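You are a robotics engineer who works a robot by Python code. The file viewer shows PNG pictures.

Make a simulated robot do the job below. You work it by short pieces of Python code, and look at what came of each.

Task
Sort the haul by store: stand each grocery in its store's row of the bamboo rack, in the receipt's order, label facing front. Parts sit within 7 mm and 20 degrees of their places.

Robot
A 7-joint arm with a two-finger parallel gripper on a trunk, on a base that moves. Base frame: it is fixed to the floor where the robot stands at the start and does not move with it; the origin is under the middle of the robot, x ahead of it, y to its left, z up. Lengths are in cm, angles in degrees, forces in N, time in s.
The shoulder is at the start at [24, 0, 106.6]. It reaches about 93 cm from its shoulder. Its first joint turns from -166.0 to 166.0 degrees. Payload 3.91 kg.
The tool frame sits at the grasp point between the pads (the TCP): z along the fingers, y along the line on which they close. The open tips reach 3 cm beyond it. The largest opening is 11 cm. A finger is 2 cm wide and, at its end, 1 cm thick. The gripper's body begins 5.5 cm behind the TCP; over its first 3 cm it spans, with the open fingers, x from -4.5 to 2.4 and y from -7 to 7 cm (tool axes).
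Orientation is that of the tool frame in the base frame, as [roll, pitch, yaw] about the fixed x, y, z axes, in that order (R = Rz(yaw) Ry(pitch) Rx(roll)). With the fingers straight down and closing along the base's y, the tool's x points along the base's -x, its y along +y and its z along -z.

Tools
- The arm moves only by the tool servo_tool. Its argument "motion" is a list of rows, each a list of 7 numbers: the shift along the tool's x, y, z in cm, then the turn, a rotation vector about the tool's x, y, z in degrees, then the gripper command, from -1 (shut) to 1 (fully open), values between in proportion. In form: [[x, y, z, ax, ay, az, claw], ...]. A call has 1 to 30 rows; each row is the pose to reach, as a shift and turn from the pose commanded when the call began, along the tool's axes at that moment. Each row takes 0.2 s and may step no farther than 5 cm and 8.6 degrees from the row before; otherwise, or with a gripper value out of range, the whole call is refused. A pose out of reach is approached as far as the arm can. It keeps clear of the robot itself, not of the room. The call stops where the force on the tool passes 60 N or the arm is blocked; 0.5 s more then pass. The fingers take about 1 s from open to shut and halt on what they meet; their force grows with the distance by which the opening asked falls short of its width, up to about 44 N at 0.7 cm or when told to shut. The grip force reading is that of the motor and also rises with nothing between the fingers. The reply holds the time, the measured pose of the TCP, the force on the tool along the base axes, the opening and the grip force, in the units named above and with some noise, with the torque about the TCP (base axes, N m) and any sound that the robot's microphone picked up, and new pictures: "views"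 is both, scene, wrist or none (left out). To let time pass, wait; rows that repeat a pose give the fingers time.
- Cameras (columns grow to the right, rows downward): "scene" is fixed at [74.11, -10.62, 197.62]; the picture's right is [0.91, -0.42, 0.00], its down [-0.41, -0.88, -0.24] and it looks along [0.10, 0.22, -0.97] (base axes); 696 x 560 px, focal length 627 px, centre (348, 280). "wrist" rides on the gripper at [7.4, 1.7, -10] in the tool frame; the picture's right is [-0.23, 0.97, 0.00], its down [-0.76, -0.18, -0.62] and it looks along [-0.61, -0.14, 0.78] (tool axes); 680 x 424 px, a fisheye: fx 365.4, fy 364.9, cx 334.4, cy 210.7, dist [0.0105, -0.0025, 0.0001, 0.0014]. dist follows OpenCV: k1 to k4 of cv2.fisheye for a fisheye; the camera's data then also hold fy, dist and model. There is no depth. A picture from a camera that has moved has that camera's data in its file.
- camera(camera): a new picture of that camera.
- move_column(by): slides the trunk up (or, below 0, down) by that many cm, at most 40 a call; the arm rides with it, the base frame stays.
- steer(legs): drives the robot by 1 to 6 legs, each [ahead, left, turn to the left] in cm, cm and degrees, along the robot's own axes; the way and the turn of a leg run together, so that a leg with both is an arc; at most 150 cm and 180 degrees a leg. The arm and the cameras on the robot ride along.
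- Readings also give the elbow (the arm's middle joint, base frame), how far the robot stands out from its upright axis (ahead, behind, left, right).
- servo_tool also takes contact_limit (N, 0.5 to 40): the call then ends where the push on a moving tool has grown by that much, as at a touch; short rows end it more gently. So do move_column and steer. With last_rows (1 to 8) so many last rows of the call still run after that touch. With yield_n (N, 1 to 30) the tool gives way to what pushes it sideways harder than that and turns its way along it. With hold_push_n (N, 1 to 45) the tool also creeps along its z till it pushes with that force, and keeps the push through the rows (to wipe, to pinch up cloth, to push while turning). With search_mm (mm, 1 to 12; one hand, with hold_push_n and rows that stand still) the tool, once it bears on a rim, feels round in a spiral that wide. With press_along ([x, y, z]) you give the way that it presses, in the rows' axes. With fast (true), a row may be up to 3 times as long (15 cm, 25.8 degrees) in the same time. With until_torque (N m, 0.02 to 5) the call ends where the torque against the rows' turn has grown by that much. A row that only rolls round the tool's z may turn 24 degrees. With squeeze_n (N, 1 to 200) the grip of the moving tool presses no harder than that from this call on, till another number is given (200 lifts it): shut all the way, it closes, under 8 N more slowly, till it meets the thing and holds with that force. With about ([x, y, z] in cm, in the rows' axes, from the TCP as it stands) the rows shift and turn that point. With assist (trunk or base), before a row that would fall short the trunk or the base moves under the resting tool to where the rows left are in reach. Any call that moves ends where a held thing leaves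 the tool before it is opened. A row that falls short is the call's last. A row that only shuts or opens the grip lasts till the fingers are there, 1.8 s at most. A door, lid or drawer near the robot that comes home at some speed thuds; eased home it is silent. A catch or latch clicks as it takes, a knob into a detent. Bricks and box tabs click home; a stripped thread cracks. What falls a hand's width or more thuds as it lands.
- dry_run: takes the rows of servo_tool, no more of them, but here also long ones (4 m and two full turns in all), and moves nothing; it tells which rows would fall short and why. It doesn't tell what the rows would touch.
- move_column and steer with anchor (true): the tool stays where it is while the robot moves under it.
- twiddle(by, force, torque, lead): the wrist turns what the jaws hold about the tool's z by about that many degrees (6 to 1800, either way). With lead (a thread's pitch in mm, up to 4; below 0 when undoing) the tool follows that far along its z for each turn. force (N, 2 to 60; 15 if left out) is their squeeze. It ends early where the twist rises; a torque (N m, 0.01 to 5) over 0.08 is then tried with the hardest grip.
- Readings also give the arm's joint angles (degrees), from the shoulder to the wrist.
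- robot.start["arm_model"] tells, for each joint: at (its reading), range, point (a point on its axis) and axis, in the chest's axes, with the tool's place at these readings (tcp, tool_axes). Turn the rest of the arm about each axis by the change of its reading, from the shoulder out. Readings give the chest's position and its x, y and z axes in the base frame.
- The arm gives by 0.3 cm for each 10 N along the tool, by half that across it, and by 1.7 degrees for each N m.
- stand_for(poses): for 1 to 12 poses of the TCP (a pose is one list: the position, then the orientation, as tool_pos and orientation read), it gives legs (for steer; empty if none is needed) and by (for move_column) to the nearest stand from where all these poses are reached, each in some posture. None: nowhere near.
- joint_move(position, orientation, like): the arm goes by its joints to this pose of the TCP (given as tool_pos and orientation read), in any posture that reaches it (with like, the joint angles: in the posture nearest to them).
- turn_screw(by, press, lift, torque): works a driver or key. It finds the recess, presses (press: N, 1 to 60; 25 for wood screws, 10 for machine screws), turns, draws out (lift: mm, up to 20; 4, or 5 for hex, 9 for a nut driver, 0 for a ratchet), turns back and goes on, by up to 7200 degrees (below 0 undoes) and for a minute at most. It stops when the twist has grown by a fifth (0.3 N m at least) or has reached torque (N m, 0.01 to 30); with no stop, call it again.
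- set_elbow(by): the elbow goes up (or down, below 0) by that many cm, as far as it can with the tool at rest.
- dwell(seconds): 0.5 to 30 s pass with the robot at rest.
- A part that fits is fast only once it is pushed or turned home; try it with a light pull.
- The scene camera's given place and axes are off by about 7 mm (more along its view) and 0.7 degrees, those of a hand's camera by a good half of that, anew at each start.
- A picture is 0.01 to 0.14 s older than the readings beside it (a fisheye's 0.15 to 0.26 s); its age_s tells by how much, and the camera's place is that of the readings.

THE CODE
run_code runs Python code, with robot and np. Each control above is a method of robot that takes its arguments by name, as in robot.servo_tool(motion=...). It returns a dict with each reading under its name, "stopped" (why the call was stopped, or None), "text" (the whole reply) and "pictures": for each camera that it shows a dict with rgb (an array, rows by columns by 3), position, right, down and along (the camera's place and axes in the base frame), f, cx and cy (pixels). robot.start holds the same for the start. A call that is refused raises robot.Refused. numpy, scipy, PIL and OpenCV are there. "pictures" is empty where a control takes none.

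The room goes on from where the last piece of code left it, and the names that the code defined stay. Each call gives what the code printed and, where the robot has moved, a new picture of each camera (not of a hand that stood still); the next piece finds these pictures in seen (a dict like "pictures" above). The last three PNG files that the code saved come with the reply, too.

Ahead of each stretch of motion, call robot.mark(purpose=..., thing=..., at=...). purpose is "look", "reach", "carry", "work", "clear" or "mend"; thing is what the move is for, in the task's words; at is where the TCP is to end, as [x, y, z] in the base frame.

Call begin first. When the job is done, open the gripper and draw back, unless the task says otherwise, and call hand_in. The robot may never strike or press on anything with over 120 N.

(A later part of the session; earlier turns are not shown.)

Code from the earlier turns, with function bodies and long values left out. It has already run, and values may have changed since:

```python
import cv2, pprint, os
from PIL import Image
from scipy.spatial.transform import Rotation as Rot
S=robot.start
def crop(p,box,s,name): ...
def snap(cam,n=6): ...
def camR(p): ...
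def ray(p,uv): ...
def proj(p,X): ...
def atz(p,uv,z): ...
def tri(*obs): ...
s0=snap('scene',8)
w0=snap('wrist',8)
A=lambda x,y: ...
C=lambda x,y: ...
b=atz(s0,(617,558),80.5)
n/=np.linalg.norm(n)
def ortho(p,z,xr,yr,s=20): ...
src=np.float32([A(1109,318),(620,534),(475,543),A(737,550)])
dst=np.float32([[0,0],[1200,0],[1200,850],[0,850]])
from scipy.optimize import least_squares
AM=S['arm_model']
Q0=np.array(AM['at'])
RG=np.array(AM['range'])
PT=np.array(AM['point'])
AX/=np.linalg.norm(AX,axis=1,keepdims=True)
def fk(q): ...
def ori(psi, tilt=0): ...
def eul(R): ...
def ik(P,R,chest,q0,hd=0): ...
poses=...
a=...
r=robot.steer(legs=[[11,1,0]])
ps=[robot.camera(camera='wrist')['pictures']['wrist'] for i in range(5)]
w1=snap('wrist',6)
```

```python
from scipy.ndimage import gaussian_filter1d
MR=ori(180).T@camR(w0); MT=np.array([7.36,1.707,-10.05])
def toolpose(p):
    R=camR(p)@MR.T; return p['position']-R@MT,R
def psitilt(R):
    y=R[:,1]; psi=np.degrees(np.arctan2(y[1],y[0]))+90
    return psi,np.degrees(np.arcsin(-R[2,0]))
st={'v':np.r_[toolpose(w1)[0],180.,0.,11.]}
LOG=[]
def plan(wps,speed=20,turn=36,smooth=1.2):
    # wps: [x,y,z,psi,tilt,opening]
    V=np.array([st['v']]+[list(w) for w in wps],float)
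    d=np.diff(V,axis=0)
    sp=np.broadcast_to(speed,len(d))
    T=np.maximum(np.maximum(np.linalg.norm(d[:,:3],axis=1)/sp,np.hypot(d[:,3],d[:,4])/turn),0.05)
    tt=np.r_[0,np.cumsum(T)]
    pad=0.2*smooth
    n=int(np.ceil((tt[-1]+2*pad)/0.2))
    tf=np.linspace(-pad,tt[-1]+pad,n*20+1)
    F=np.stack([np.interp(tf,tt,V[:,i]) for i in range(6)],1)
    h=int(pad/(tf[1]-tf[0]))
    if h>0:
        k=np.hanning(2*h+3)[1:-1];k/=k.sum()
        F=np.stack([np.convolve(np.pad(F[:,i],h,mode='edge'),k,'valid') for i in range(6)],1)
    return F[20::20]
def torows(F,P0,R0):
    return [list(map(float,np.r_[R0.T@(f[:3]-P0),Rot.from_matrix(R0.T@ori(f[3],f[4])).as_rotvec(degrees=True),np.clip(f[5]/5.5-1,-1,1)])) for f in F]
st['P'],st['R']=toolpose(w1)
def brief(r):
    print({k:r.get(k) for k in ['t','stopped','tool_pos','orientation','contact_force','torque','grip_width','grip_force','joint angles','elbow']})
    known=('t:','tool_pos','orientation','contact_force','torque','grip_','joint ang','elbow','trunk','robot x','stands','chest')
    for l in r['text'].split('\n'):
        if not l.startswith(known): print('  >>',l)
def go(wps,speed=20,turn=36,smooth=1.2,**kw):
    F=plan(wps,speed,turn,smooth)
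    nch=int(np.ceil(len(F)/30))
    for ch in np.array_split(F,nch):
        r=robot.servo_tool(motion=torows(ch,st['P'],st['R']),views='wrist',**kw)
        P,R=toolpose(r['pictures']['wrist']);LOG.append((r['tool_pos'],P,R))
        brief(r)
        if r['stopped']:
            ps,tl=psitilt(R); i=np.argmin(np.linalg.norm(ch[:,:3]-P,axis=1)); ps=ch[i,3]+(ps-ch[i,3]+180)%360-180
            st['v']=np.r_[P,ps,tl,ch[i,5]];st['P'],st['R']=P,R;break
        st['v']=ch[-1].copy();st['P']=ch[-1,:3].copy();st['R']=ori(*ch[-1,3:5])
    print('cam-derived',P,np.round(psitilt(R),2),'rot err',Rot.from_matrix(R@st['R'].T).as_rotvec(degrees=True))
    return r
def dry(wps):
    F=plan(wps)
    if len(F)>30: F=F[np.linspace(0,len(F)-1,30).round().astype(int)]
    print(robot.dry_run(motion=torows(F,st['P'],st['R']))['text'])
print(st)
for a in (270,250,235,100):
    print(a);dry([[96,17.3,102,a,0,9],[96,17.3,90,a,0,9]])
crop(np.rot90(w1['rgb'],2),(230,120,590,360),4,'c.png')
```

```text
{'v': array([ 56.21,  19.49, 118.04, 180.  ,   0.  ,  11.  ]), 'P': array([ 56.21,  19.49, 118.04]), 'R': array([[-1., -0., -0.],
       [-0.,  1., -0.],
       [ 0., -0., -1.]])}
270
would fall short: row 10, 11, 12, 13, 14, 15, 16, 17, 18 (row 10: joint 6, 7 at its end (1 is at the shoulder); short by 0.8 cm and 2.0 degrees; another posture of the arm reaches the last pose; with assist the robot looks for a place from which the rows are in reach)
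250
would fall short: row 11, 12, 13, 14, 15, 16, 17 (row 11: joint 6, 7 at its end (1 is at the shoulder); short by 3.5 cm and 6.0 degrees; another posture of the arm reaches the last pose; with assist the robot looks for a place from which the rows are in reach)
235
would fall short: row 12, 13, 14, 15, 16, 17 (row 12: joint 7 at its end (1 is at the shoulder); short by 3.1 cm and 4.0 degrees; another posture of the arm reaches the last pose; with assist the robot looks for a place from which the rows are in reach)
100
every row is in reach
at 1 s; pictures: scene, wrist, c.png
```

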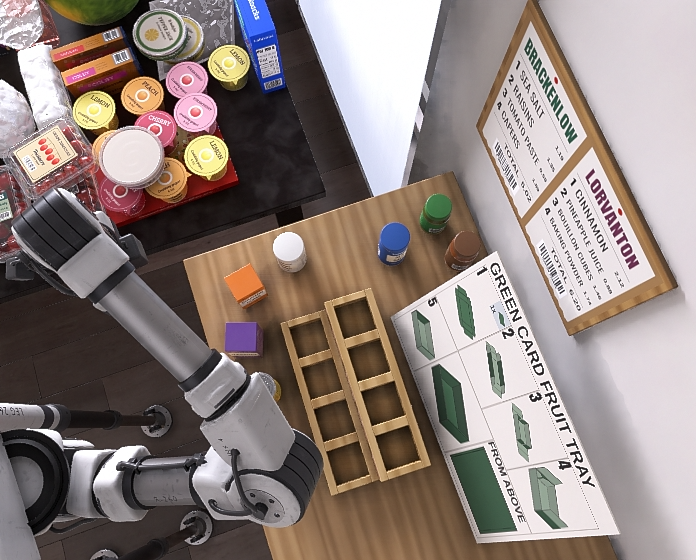

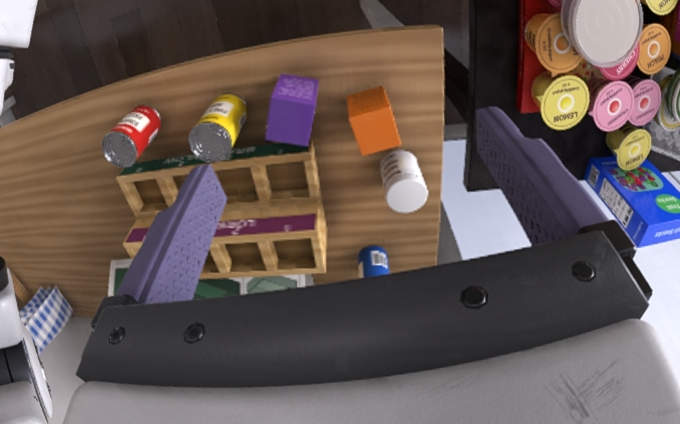

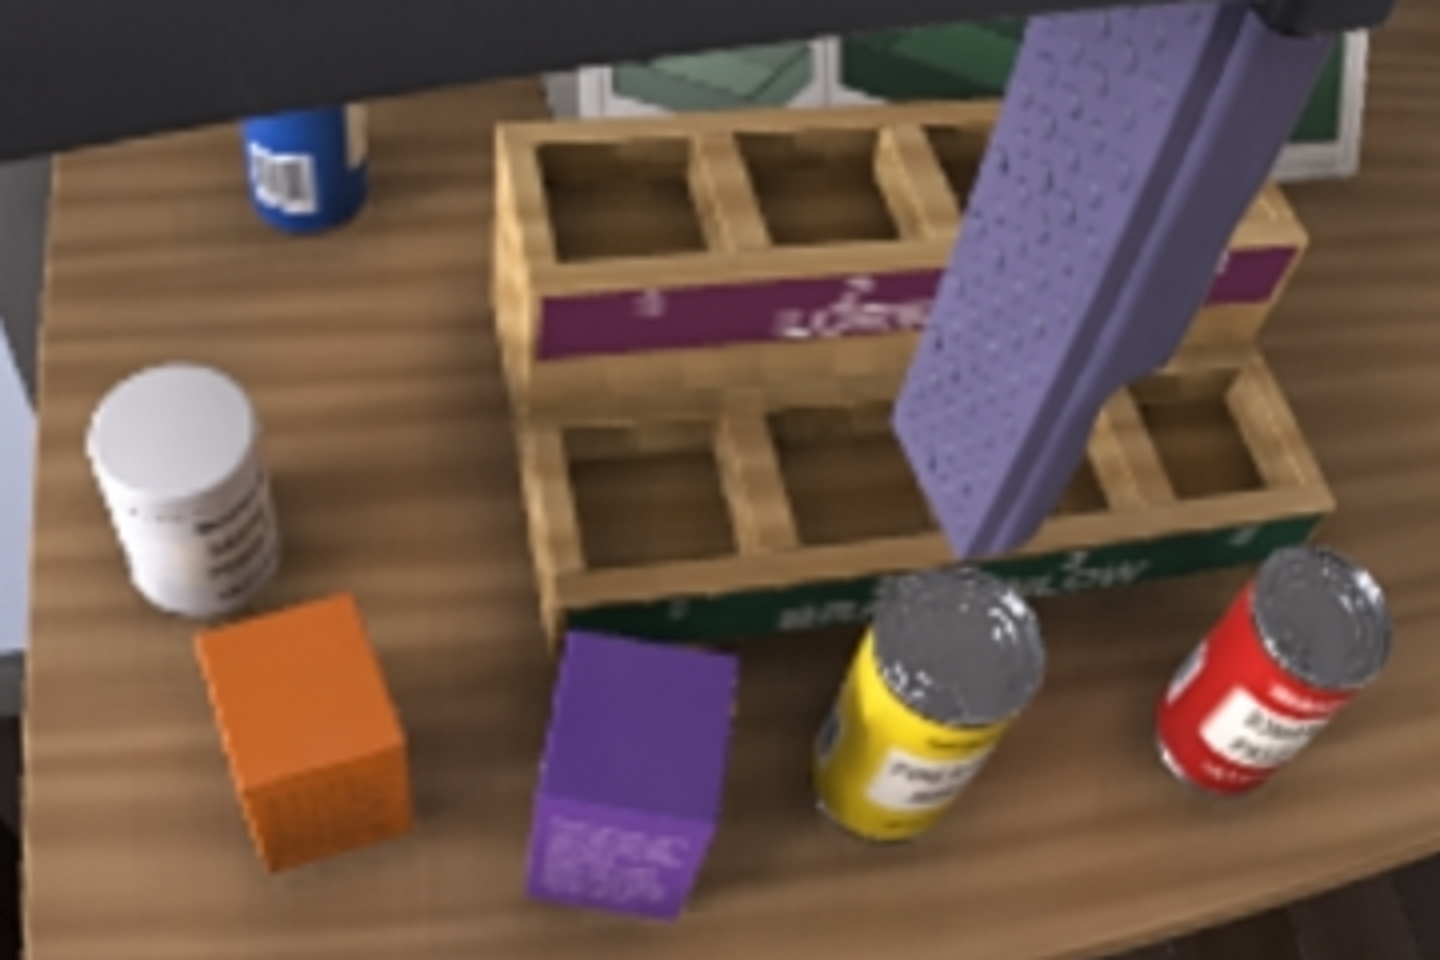

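```python
robot.mark(purpose='reach',thing='sea salt',at=[96,17.3,90])
r=go([[79,18.2,106,147,0,11]])
w2=snap('wrist',6); s2=snap('scene',4)
crop(np.rot90(w2['rgb'],2),(100,100,620,424),2.8,'c.png')
```

```text
{'t': 3.7, 'stopped': None, 'tool_pos': [79.04, 18.36, 106.13], 'orientation': [179.9, 0.1, 147.1], 'contact_force': [0.1, -0.1, 0.0], 'torque': [-0.01, 0.01, 0.02], 'grip_width': 11.0, 'grip_force': 0.0, 'joint angles': [32.3, 107.9, -74.9, 100.1, -69.5, 100.9, -74.8], 'elbow': [65.25, -13.8, 118.36]}
  >> joints allow a turn about the tool's z of: [250.0, -100.0]
cam-derived [ 79.05  18.34 106.16] [147.06  -0.04] rot err [ 0.16 -0.05  0.06]
at 4 s; pictures: scene, wrist, c.png
```

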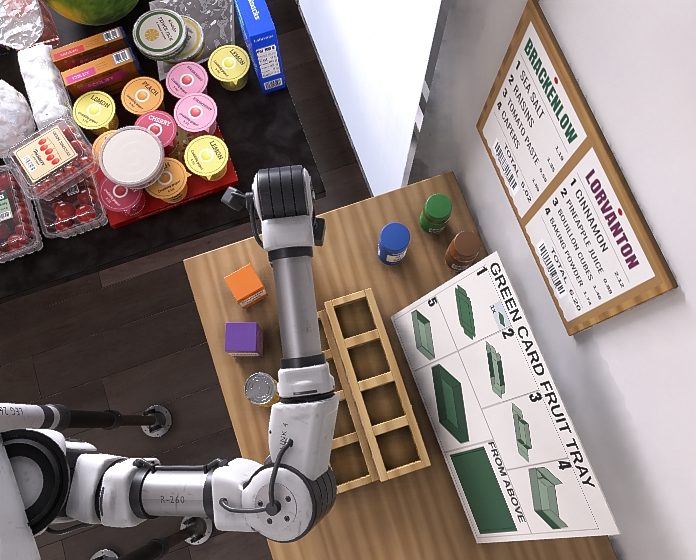

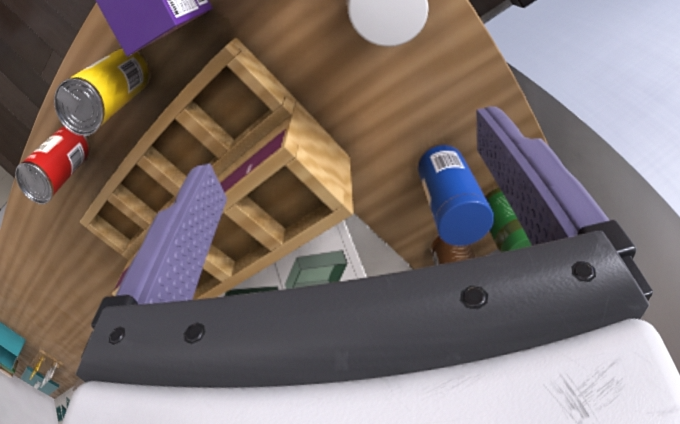

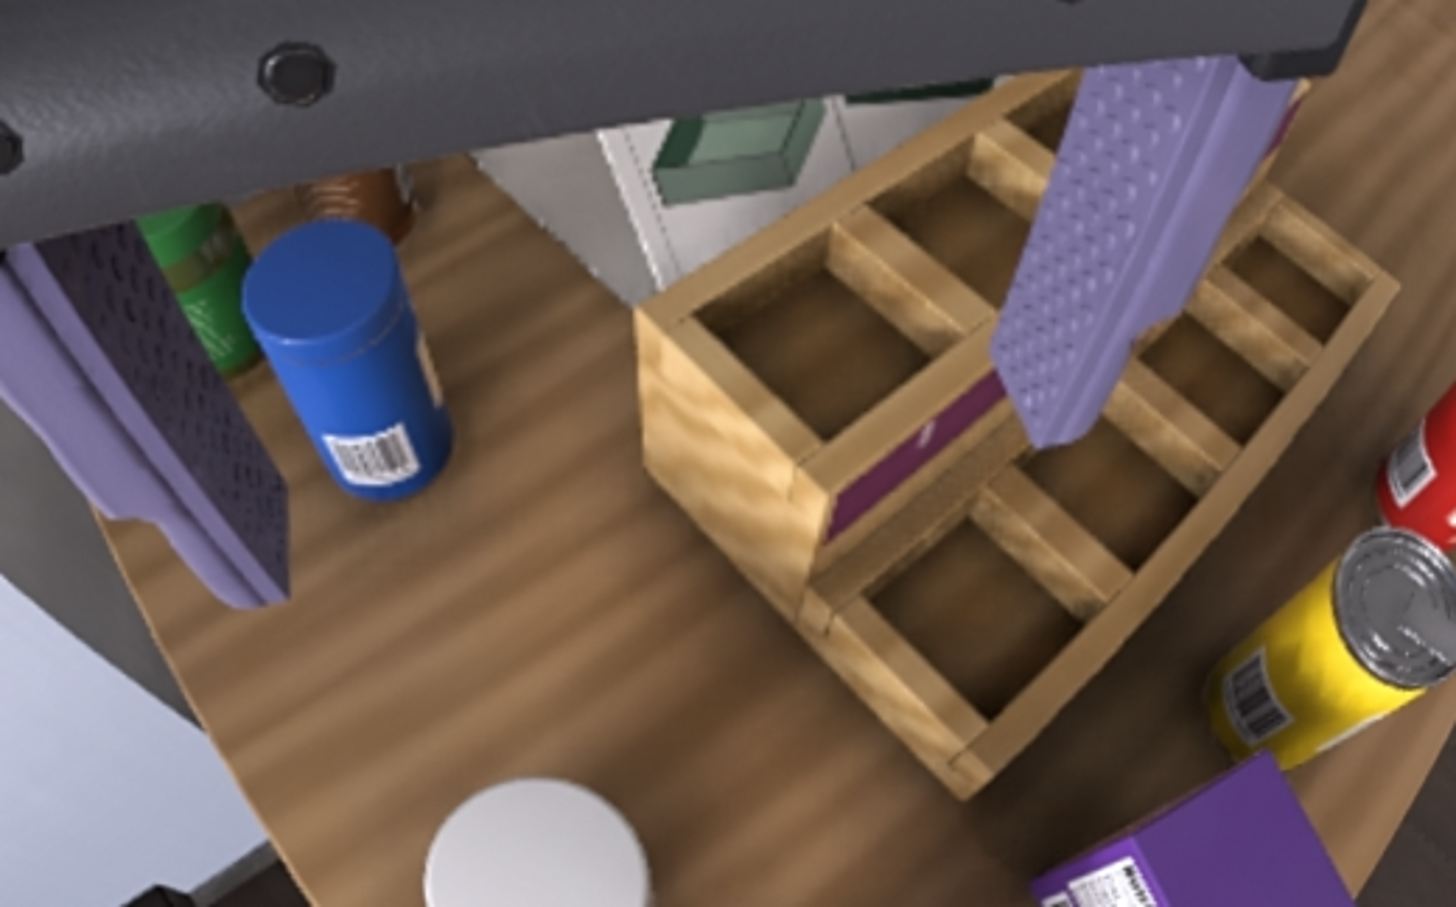

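```python
r=go([[96,17.5,99,112,0,8.5]])
w3=snap('wrist',6); s3=snap('scene',4)
crop(np.rot90(w3['rgb'],2),(100,100,680,424),2.5,'c.png')
```

```text
{'t': 5.7, 'stopped': None, 'tool_pos': [96.19, 17.63, 99.16], 'orientation': [179.8, -0.1, 112.1], 'contact_force': [0.3, -0.2, -0.7], 'torque': [0.0, 0.01, 0.03], 'grip_width': 8.49, 'grip_force': 0.1, 'joint angles': [17.7, 103.1, -88.9, 63.6, -78.7, 96.5, -65.3], 'elbow': [69.07, -6.04, 114.69]}
  >> joints allow a turn about the tool's z of: [240.0, -100.0]
cam-derived [96.06 17.54 99.21] [112.11  -0.11] rot err [ 0.17 -0.12  0.11]
at 6 s; pictures: scene, wrist, c.png
```

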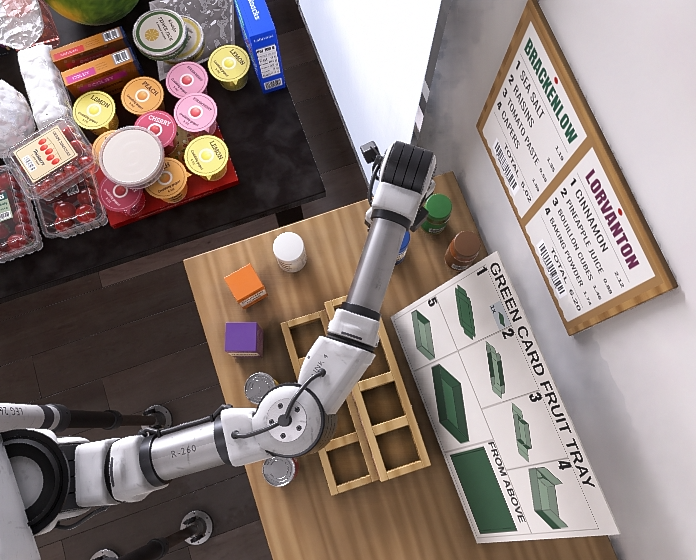

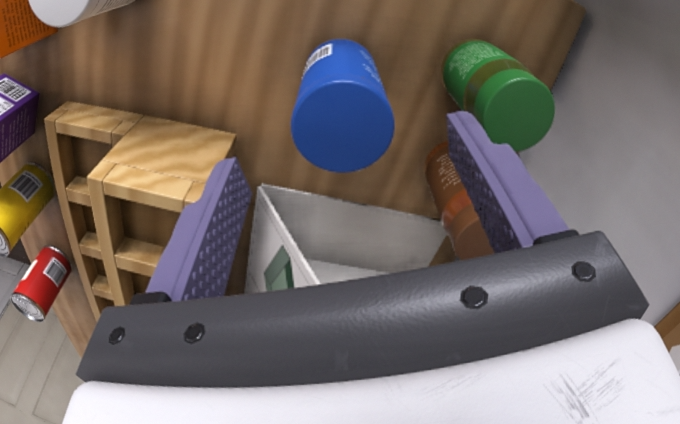

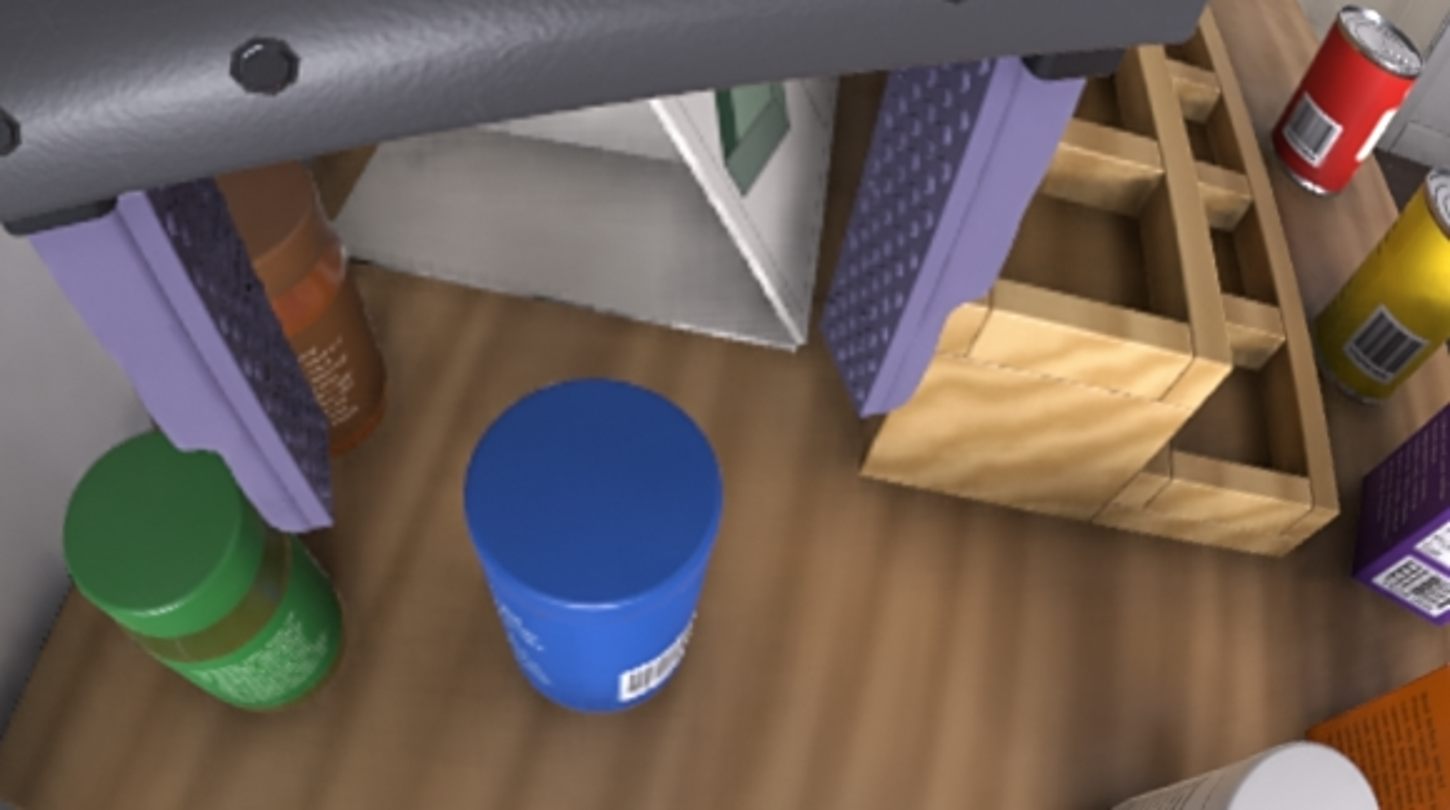

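```python
def RC(x0,y0,s): return lambda x,y:(679-(x0+x/s-.5),423-(y0+y/s-.5))
def NC(x0,y0,s): return lambda x,y:(x0+x/s-.5,y0+y/s-.5)
c0=RC(200,110,4);c1=RC(230,120,4);c2=RC(100,100,2.8);c3=RC(100,100,2.5);B8=NC(210,220,8)
CAL=np.zeros(12)
def fix(p,cal=None):
    cal=CAL if cal is None else cal
    d=cal[:6] if p.get('model')=='fisheye' else cal[6:]
    R=camR(p);q=dict(p);q['position']=p['position']+R@d[:3]
    R=R@Rot.from_rotvec(d[3:],degrees=True).as_matrix();q['right'],q['down'],q['along']=R.T
    return q
RK=dict(ox=71.4,oy=12.7,th=-7,D=8.5,L=31.1,z0=80.5,z1=85.5,z2=91.3,a=6.0,p=7.6)
def rk(k,u,v,z):
    c,s=np.cos(np.radians(k['th'])),np.sin(np.radians(k['th']))
    return np.array([k['ox']+c*u+s*v,k['oy']+s*u-c*v,z])
def corner(k,i,j,z): return rk(k,i*k['D'],j*k['L'],k['z%d'%z])
def pock(k,row,n,du=0,dv=0): return rk(k,(row+.5)*k['D']+du*k['a']/2,k['L']/2+(n-2.5)*k['p']+dv*k['a']/2,k['z%d'%(row+1)])
OB=[(w2,c2(636,309),corner,(2,0,2)),(w2,c2(643,465),corner,(2,0,0)),(w2,c2(832,497),corner,(1,0,2)),(w2,c2(995,778),corner,(0,0,1)),(w2,c2(964,800),corner,(0,0,0)),(w2,c2(1400,285),corner,(0,1,1)),
(w2,c2(988,721),pock,(0,1,-1,-1)),(w2,c2(862,596),pock,(0,1,1,-1)),(w2,c2(693,314),pock,(1,1,1,-1)),(w2,c2(825,441),pock,(1,1,-1,-1)),(w2,c2(866,204),pock,(1,2,1,-1)),(w2,c2(1136,573),pock,(0,2,-1,-1)),
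(w3,c3(862,472),corner,(2,0,0)),(w3,c3(1282,556),corner,(0,0,0)),(w3,c3(1339,512),corner,(0,0,1)),(w3,c3(1231,366),corner,(1,0,2)),(w3,c3(1188,323),pock,(1,1,-1,-1)),
(w1,c1(497,125),corner,(2,0,2)),(w1,c1(533,297),corner,(1,0,2)),(w1,c1(1308,241),corner,(1,1,2)),(w1,c1(1335,507),corner,(0,1,1)),(w1,c1(559,605),corner,(0,0,1)),(w1,c1(536,145),pock,(1,1,1,-1)),(w1,c1(560,264),pock,(1,1,-1,-1)),(w1,c1(587,568),pock,(0,1,-1,-1)),(w1,c1(799,546),pock,(0,2,-1,-1)),
(s0,B8(564,828),corner,(0,0,1)),(s0,A(531,1173),corner,(0,1,1)),(s0,B8(912,659),corner,(1,0,2)),(s0,A(705,1127),corner,(1,1,2)),(s0,A(667,448),corner,(2,0,2)),(s0,A(878,1066),corner,(2,1,2)),
(s0,B8(635,862),pock,(0,1,-1,-1)),(s0,A(537,513),pock,(1,1,-1,-1)),(s0,A(683,963),pock,(1,4,-1,-1)),(s0,A(513,1020),pock,(0,4,-1,-1))]
FP={'pNL':[(s0,B8(127,819)),(w0,c0(535,536)),(w1,c1(543,789))],'pFL':[(s0,B8(374,818)),(w0,c0(572,405)),(w1,c1(568,631))],'pFR':[(s0,B8(367,1048)),(w0,c0(719,426)),(w1,c1(739,656)),(w2,c2(1272,752))],'pNR':[(s0,B8(120,1046)),(w0,c0(694,563)),(w1,c1(718,822))],
'oNL':[(s0,B8(111,462)),(w0,c0(277,540)),(w1,c1(240,786))],'oFL':[(s0,B8(320,344)),(w0,c0(247,417)),(w1,c1(196,636))],'oFR':[(s0,B8(426,526)),(w0,c0(383,380)),(w1,c1(352,594))],'oNR':[(s0,B8(217,648)),(w0,c0(422,500)),(w1,c1(403,741))],
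'tab':[(s0,A(12,351)),(w0,c0(85,851)),(w1,(442.5,27))],'tab2':[(s0,A(952,40)),(w3,(586,8))],'card':[(s0,A(737,550)),(w3,c3(806,346))]}
def ba():
    global CAL,RK,FX
    ks=list(RK);fk_=list(FP)
    x0=np.r_[CAL,[RK[k] for k in ks],np.ravel([tri(*FP[k])[0] for k in fk_])]
    sig=np.array([.25]*3+[.25]*3+[.5,.5,1]+[.5]*3)
    def f(x):
        k=dict(zip(ks,x[12:12+len(ks)]));X=x[12+len(ks):].reshape(-1,3);res=[];cc={}
        def g(p):
            if id(p) not in cc: cc[id(p)]=fix(p,x[:12])
            return cc[id(p)]
        for p,uv,fn,a in OB: res+=list((proj(g(p),fn(k,*a))-uv)/.6)
        for n,Xi in zip(fk_,X):
            for p,uv in FP[n]: res+=list((proj(g(p),Xi)-uv)/.6)
        return np.r_[res,x[:12]/sig]
    s=least_squares(f,x0,loss='soft_l1',f_scale=1.5)
    sd=np.sqrt(np.diag(np.linalg.inv(s.jac.T@s.jac)))
    CAL=s.x[:12];RK=dict(zip(ks,s.x[12:12+len(ks)]));FX=dict(zip(fk_,s.x[12+len(ks):].reshape(-1,3)))
    print(CAL,sd[:12]);print({k:(round(float(v),2),round(float(e),2)) for (k,v),e in zip(RK.items(),sd[12:])});print(FX);print((s.fun[:-12]*.6).round(1))
ba()
def overlay(p,lines,name,box=None,s=3,rot=False):
    q=fix(p);im=cv2.resize(p['rgb'].clip(0,255).astype('uint8'),None,fx=s,fy=s,interpolation=cv2.INTER_CUBIC)
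    for L in lines:
        L=np.array(L);X=np.concatenate([np.linspace(L[i],L[i+1],8) for i in range(len(L)-1)])
        cv2.polylines(im,[(((proj(q,X)+.5)*s-.5)*16).round().astype('int32')],False,(0,255,255),1,cv2.LINE_AA,4)
    if box: im=im[int(box[1]*s):int(box[3]*s),int(box[0]*s):int(box[2]*s)]
    Image.fromarray(np.rot90(im,2) if rot else im).save(name)
def racklines():
    L=[[pock(RK,r,n,a,b) for a,b in [(-1,-1),(-1,1),(1,1),(1,-1),(-1,-1)]] for r in (0,1) for n in (1,2,3,4)]
    L+=[[corner(RK,r+a,b,r+1) for a,b in [(0,0),(0,1),(1,1),(1,0),(0,0)]] for r in (0,1)]
    return L
overlay(w2,racklines(),'a.png',(60,20,380,310),4);overlay(s0,racklines(),'b.png',(260,270,450,510),5);overlay(w1,racklines(),'c.png',(100,130,340,290),5)
```

```text
[-0.21  0.26  0.22 -0.45 -0.16 -0.06  0.43  0.12 -0.58  0.13  0.11 -0.1 ] [0.11 0.24 0.25 0.12 0.12 0.14 0.45 0.39 0.43 0.2  0.23 0.16]
{'ox': (71.85, 0.11), 'oy': (12.17, 0.1), 'th': (-6.95, 0.16), 'D': (8.5, 0.04), 'L': (31.0, 0.12), 'z0': (82.56, 0.35), 'z1': (86.04, 0.34), 'z2': (92.03, 0.33), 'a': (5.91, 0.05), 'p': (7.58, 0.03)}
{'pNL': array([63.47, 15.22, 91.11]), 'pFL': array([68.29, 13.08, 90.9 ]), 'pFR': array([66.18,  8.61, 91.08]), 'pNR': array([61.46, 10.76, 90.92]), 'oNL': array([66.03, 23.25, 89.62]), 'oFL': array([71.26, 23.8 , 89.63]), 'oFR': array([71.76, 18.93, 89.65]), 'oNR': array([66.55, 18.4 , 89.56]), 'tab': array([59.63, 32.15, 82.17]), 'tab2': array([114.97,  26.97,  82.  ]), 'card': array([90.77,  5.38, 82.86])}
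[-0.4  0.3 -1.3 -0.3  0.9 -0.1  0.2  0.6 -0.8 -0.3  0.  -0.3 -1.  -0.5  0.4  1.1 -0.2 -0.3 -1.  -0.6 -0.3 -0.4  0.4 -0.   1.5 -0.4 -0.9  0.2 -0.1
 -0.5 -0.3 -0.1  0.4  0.4 -0.4  0.1  0.7  1.1  0.1  0.   0.3  0.3  0.4  0.   0.3 -0.1  0.2  0.5  0.2 -0.1 -0.7  0.   0.1 -0.   0.2 -0.   0.3  0.2
 -0.1 -0.5  0.4 -0.1  0.1  0.1 -0.1 -0.3  0.   0.  -0.1  0.8  0.2  0.1  0.2  0.1 -0.7  1.1  0.7 -1.2  0.   0.   0.4 -0.  -0.3  0.  -0.5 -0.4 -0.
 -0.2  0.3 -0.4  0.   0.8  0.2  0.1 -0.2  0.6  0.2 -0.7  0.2 -0.  -0.3  0.5  0.3 -0.6 -0.1  0.2 -0.1 -0.2  0.2  0.3 -0.2  0.3 -0.3 -0.5  0.4  0.7
 -0.  -0.3 -0.3  0.   0.1 -0.  -0.4 -0.2 -0.5 -0.4  0.2  0.5  0.  -0.  -0.   0.  -0.7  0.1  0.3  0.1]
at 6 s; pictures: a.png, b.png, c.png
```

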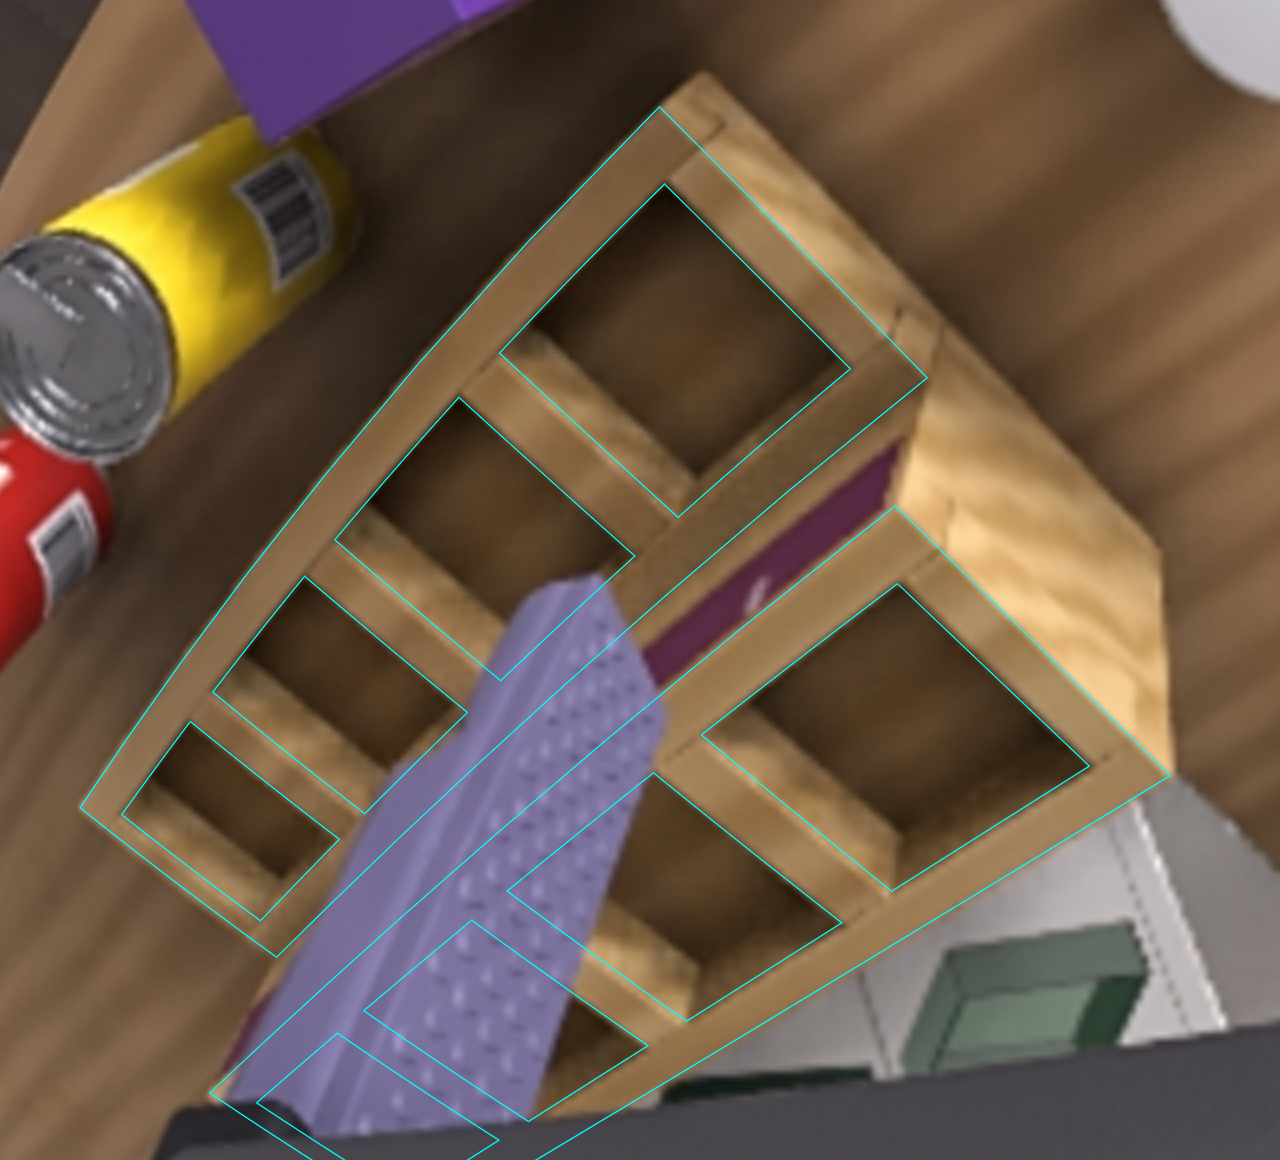

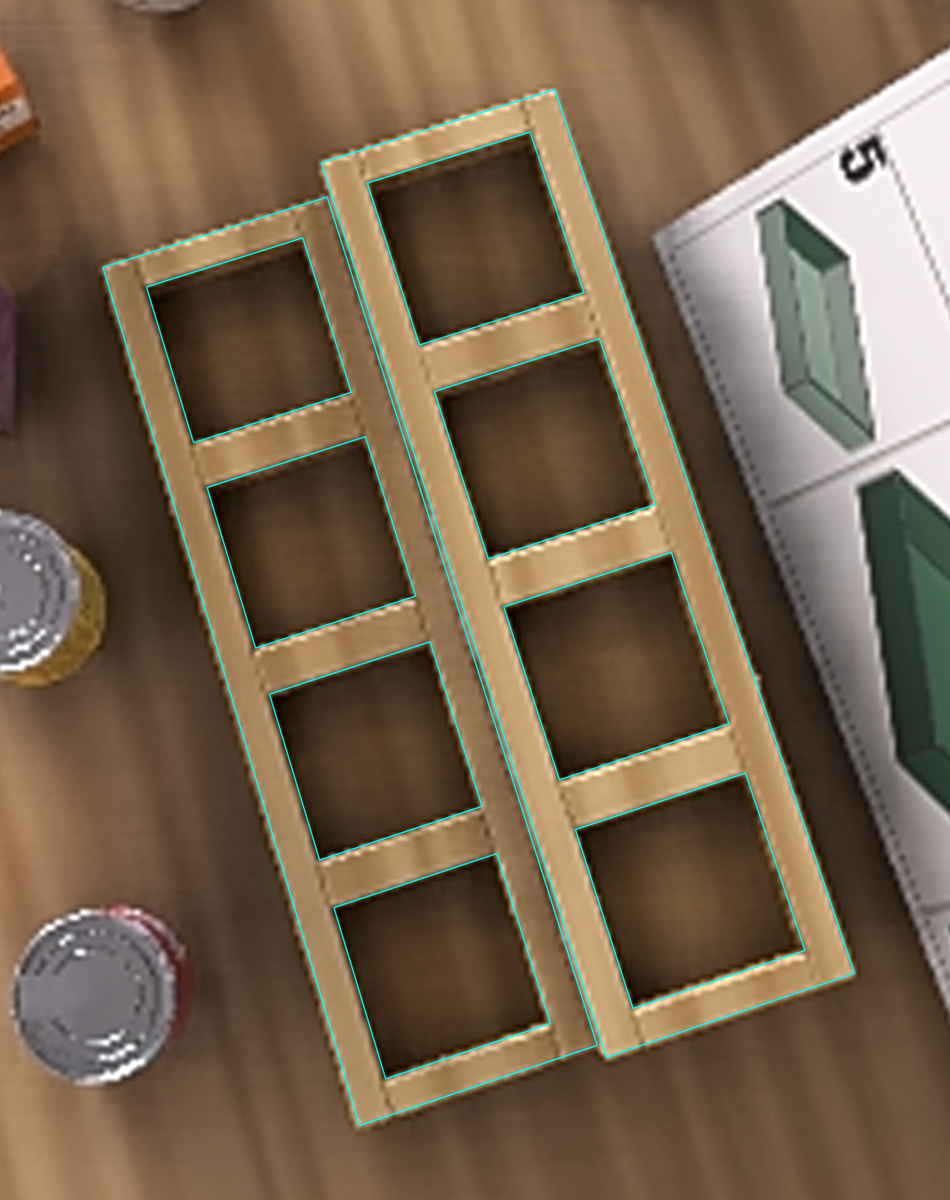

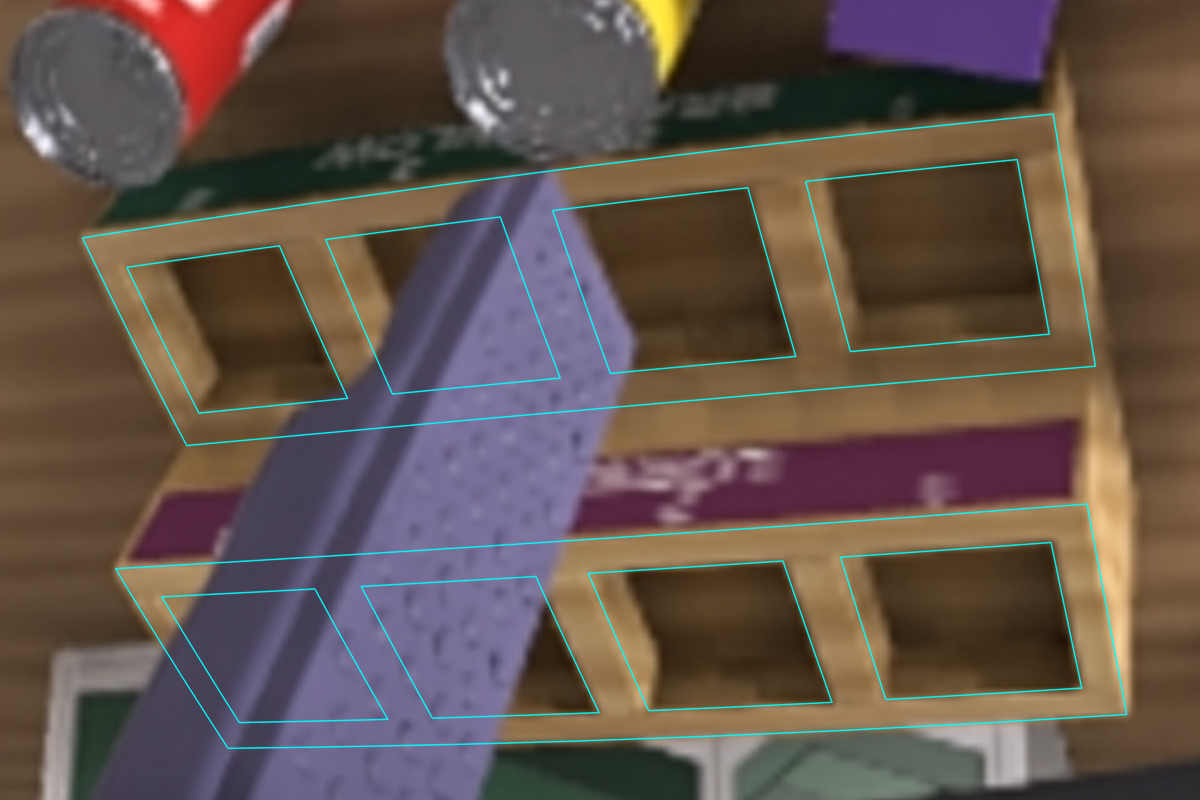

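```python
for p,w,c,pts in [(w2,11,c2,[(290,485),(289,600),(991,352),(1035,449)]),(w3,8.49,c3,[(329,425),(333,525),(821,325),(862,417)])]:
    P,R=toolpose(p);q=fix(p);o=R.T@(q['position']-P)
    for pt,sg in zip(pts,(1,1,-1,-1)):
        d=R.T@ray(q,c(*pt));print(o+d*(sg*w/2-o[1])/d[1], o+d*(3-o[2])/d[2])
from scipy.ndimage import map_coordinates
def circ(x,y,z,r,a=None):
    a=np.radians(np.arange(0,361,6) if a is None else a);return np.stack([x+r*np.cos(a),y+r*np.sin(a),z+0*a],-1)
def edgepts(p,c,angs,rng=3):
    q=fix(p);uv=proj(q,circ(*c,angs));t=proj(q,circ(*c,angs+1))-uv;n=np.c_[t[:,1],-t[:,0]];n/=np.linalg.norm(n,axis=1,keepdims=True)
    s=np.arange(-rng,rng+.01,.1);G=uv[:,None]+n[:,None]*s[None,:,None]
    I=np.stack([map_coordinates(p['rgb'][...,k].astype(float),[G[...,1],G[...,0]],order=1) for k in range(3)],-1)
    g=np.linalg.norm(gaussian_filter1d(I,5,axis=1,order=1,mode='nearest'),axis=-1)
    return G[np.arange(len(G)),g.argmax(1)]
def fitcirc(c,views,fixz=False):
    c=np.array(c,float)
    for rng in (5,3,2):
        E=[(fix(p),edgepts(p,c,np.arange(a,b,5.),rng if p.get('model') else min(rng,3))) for p,a,b in views];z=c[2]
        def f(c): return np.r_[np.concatenate([(np.linalg.norm(atz(q,e,c[2])[:,:2]-c[:2],axis=1)-c[3])*q['f']/np.linalg.norm(q['position']-c[:3]) for q,e in E]),(c[2]-z)*(1000 if fixz else .1)]
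        s=least_squares(f,c,loss='soft_l1',f_scale=.4);c=s.x
    print(c,'med res',np.median(abs(s.fun)).round(2));return c
B9=NC(360,180,9)
for n,o in {'blue':[(s0,B9(318,506)),(w2,c2(321,282)),(w3,c3(593,490))],'green':[(s0,B9(708,233)),(w3,c3(155,523))],'white':[(s0,B8(627,212)),(w0,c0(233,257)),(w1,c1(172,433))],'yel':[(s0,A(282,800)),(w1,c1(959,647)),(w2,c2(1402,607))],'red':[(s0,A(346,1081)),(w1,c1(1321,617)),(w2,(34,182))]}.items():
    print(n,tri(*[(fix(p),uv) for p,uv in o]))
print('brown',atz(fix(s0),B9(967,570),91))
```

```text
[-1.09  5.5   2.62] [-1.33  5.62  3.  ]
[0.88 5.5  2.43] [0.6  5.69 3.  ]
[-1.08 -5.5   2.61] [-1.34 -5.72  3.  ]
[ 0.74 -5.5   2.7 ] [ 0.59 -5.66  3.  ]
[-0.93  4.25  2.48] [-1.25  4.36  3.  ]
[0.99 4.25 2.25] [0.62 4.42 3.  ]
[-1.11 -4.25  2.57] [-1.39 -4.44  3.  ]
[ 0.82 -4.24  2.55] [ 0.6  -4.45  3.  ]
blue (array([96.44, 16.69, 92.62]), [0.11, 0.01, 0.1])
green (array([106.4 ,  18.91,  91.15]), [0.13, 0.13])
white (array([78.73, 23.64, 90.08]), [0.02, 0.07, 0.09])
yel (array([64.56,  2.25, 91.57]), [0.01, 0.01, 0.02])
red (array([ 62.18, -10.91,  90.88]), [0.02, 0.04, 0.03])
brown [108.03  10.51  91.  ]
at 6 s; pictures: none, as the robot has not moved
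```

```python
IT={}
IT['blue']=fitcirc([96.44,16.69,92.6,2.5],[(s0,0,360),(w2,0,360),(w3,0,360)])
IT['green']=fitcirc([106.4,18.9,91.15,2.3],[(s0,-60,170),(w3,-70,130)])
IT['white']=fitcirc([78.73,23.64,90.1,2.6],[(s0,0,360),(w0,-90,90),(w1,-90,90),(w2,-130,60)])
IT['yel']=fitcirc([64.56,2.25,91.57,2.6],[(s0,0,360),(w1,0,360),(w2,0,360),(w0,0,360)])
IT['red']=fitcirc([62.18,-10.91,90.9,2.6],[(s0,0,360),(w1,0,360),(w2,0,360)])
ZT=82.5
def unwrap(p,c,r=None,z0=None,z1=None,a0=0,T=None):
    q=fix(p);r=r or c[3];z0=z0 or ZT;z1=z1 or c[2]
    a,z=np.meshgrid(np.radians(np.arange(a0,a0+360,.25)),np.linspace(z1,z0,200))
    N=np.stack([np.cos(a),np.sin(a),0*a],-1);X=N*r+np.stack([c[0]+0*a,c[1]+0*a,z],-1)
    uv=proj(q,X).astype('float32');im=cv2.remap(p['rgb'].astype('float32'),uv[...,0],uv[...,1],cv2.INTER_CUBIC).clip(0,255).astype('uint8')
    im[((q['position']-X)*N).sum(-1)<0]=0
    bar=np.full((22,1440,3),255,'uint8')
    for d in range(0,360,10):
        cv2.line(bar,(d*4,0),(d*4,6),(0,0,0))
        if d%20==0: cv2.putText(bar,str(d+a0),(d*4-12,19),0,.42,(0,0,0))
    return np.vstack([im,bar])
Image.fromarray(np.vstack([unwrap(p,IT['blue']) for p in (s0,w1,w2,w3)]+[unwrap(s0,IT['green'],2.45)])).save('a.png')
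Image.fromarray(np.vstack([unwrap(p,IT[k],2.6) for k in ('yel','red') for p in (w0,w1,w2)])).save('b.png')
Image.fromarray(np.vstack([unwrap(p,IT['white'],2.55) for p in (s0,w0,w1)])).save('c.png')
```

```text
[96.37 16.7  92.92  2.54] med res 0.65
[106.54  18.77  91.11   2.34] med res 0.26
[78.73 23.63 90.21  2.76] med res 0.21
[64.6   2.3  91.66  2.71] med res 0.59
[ 62.15 -10.93  91.02   2.7 ] med res 0.41
at 6 s; pictures: a.png, b.png, c.png
```

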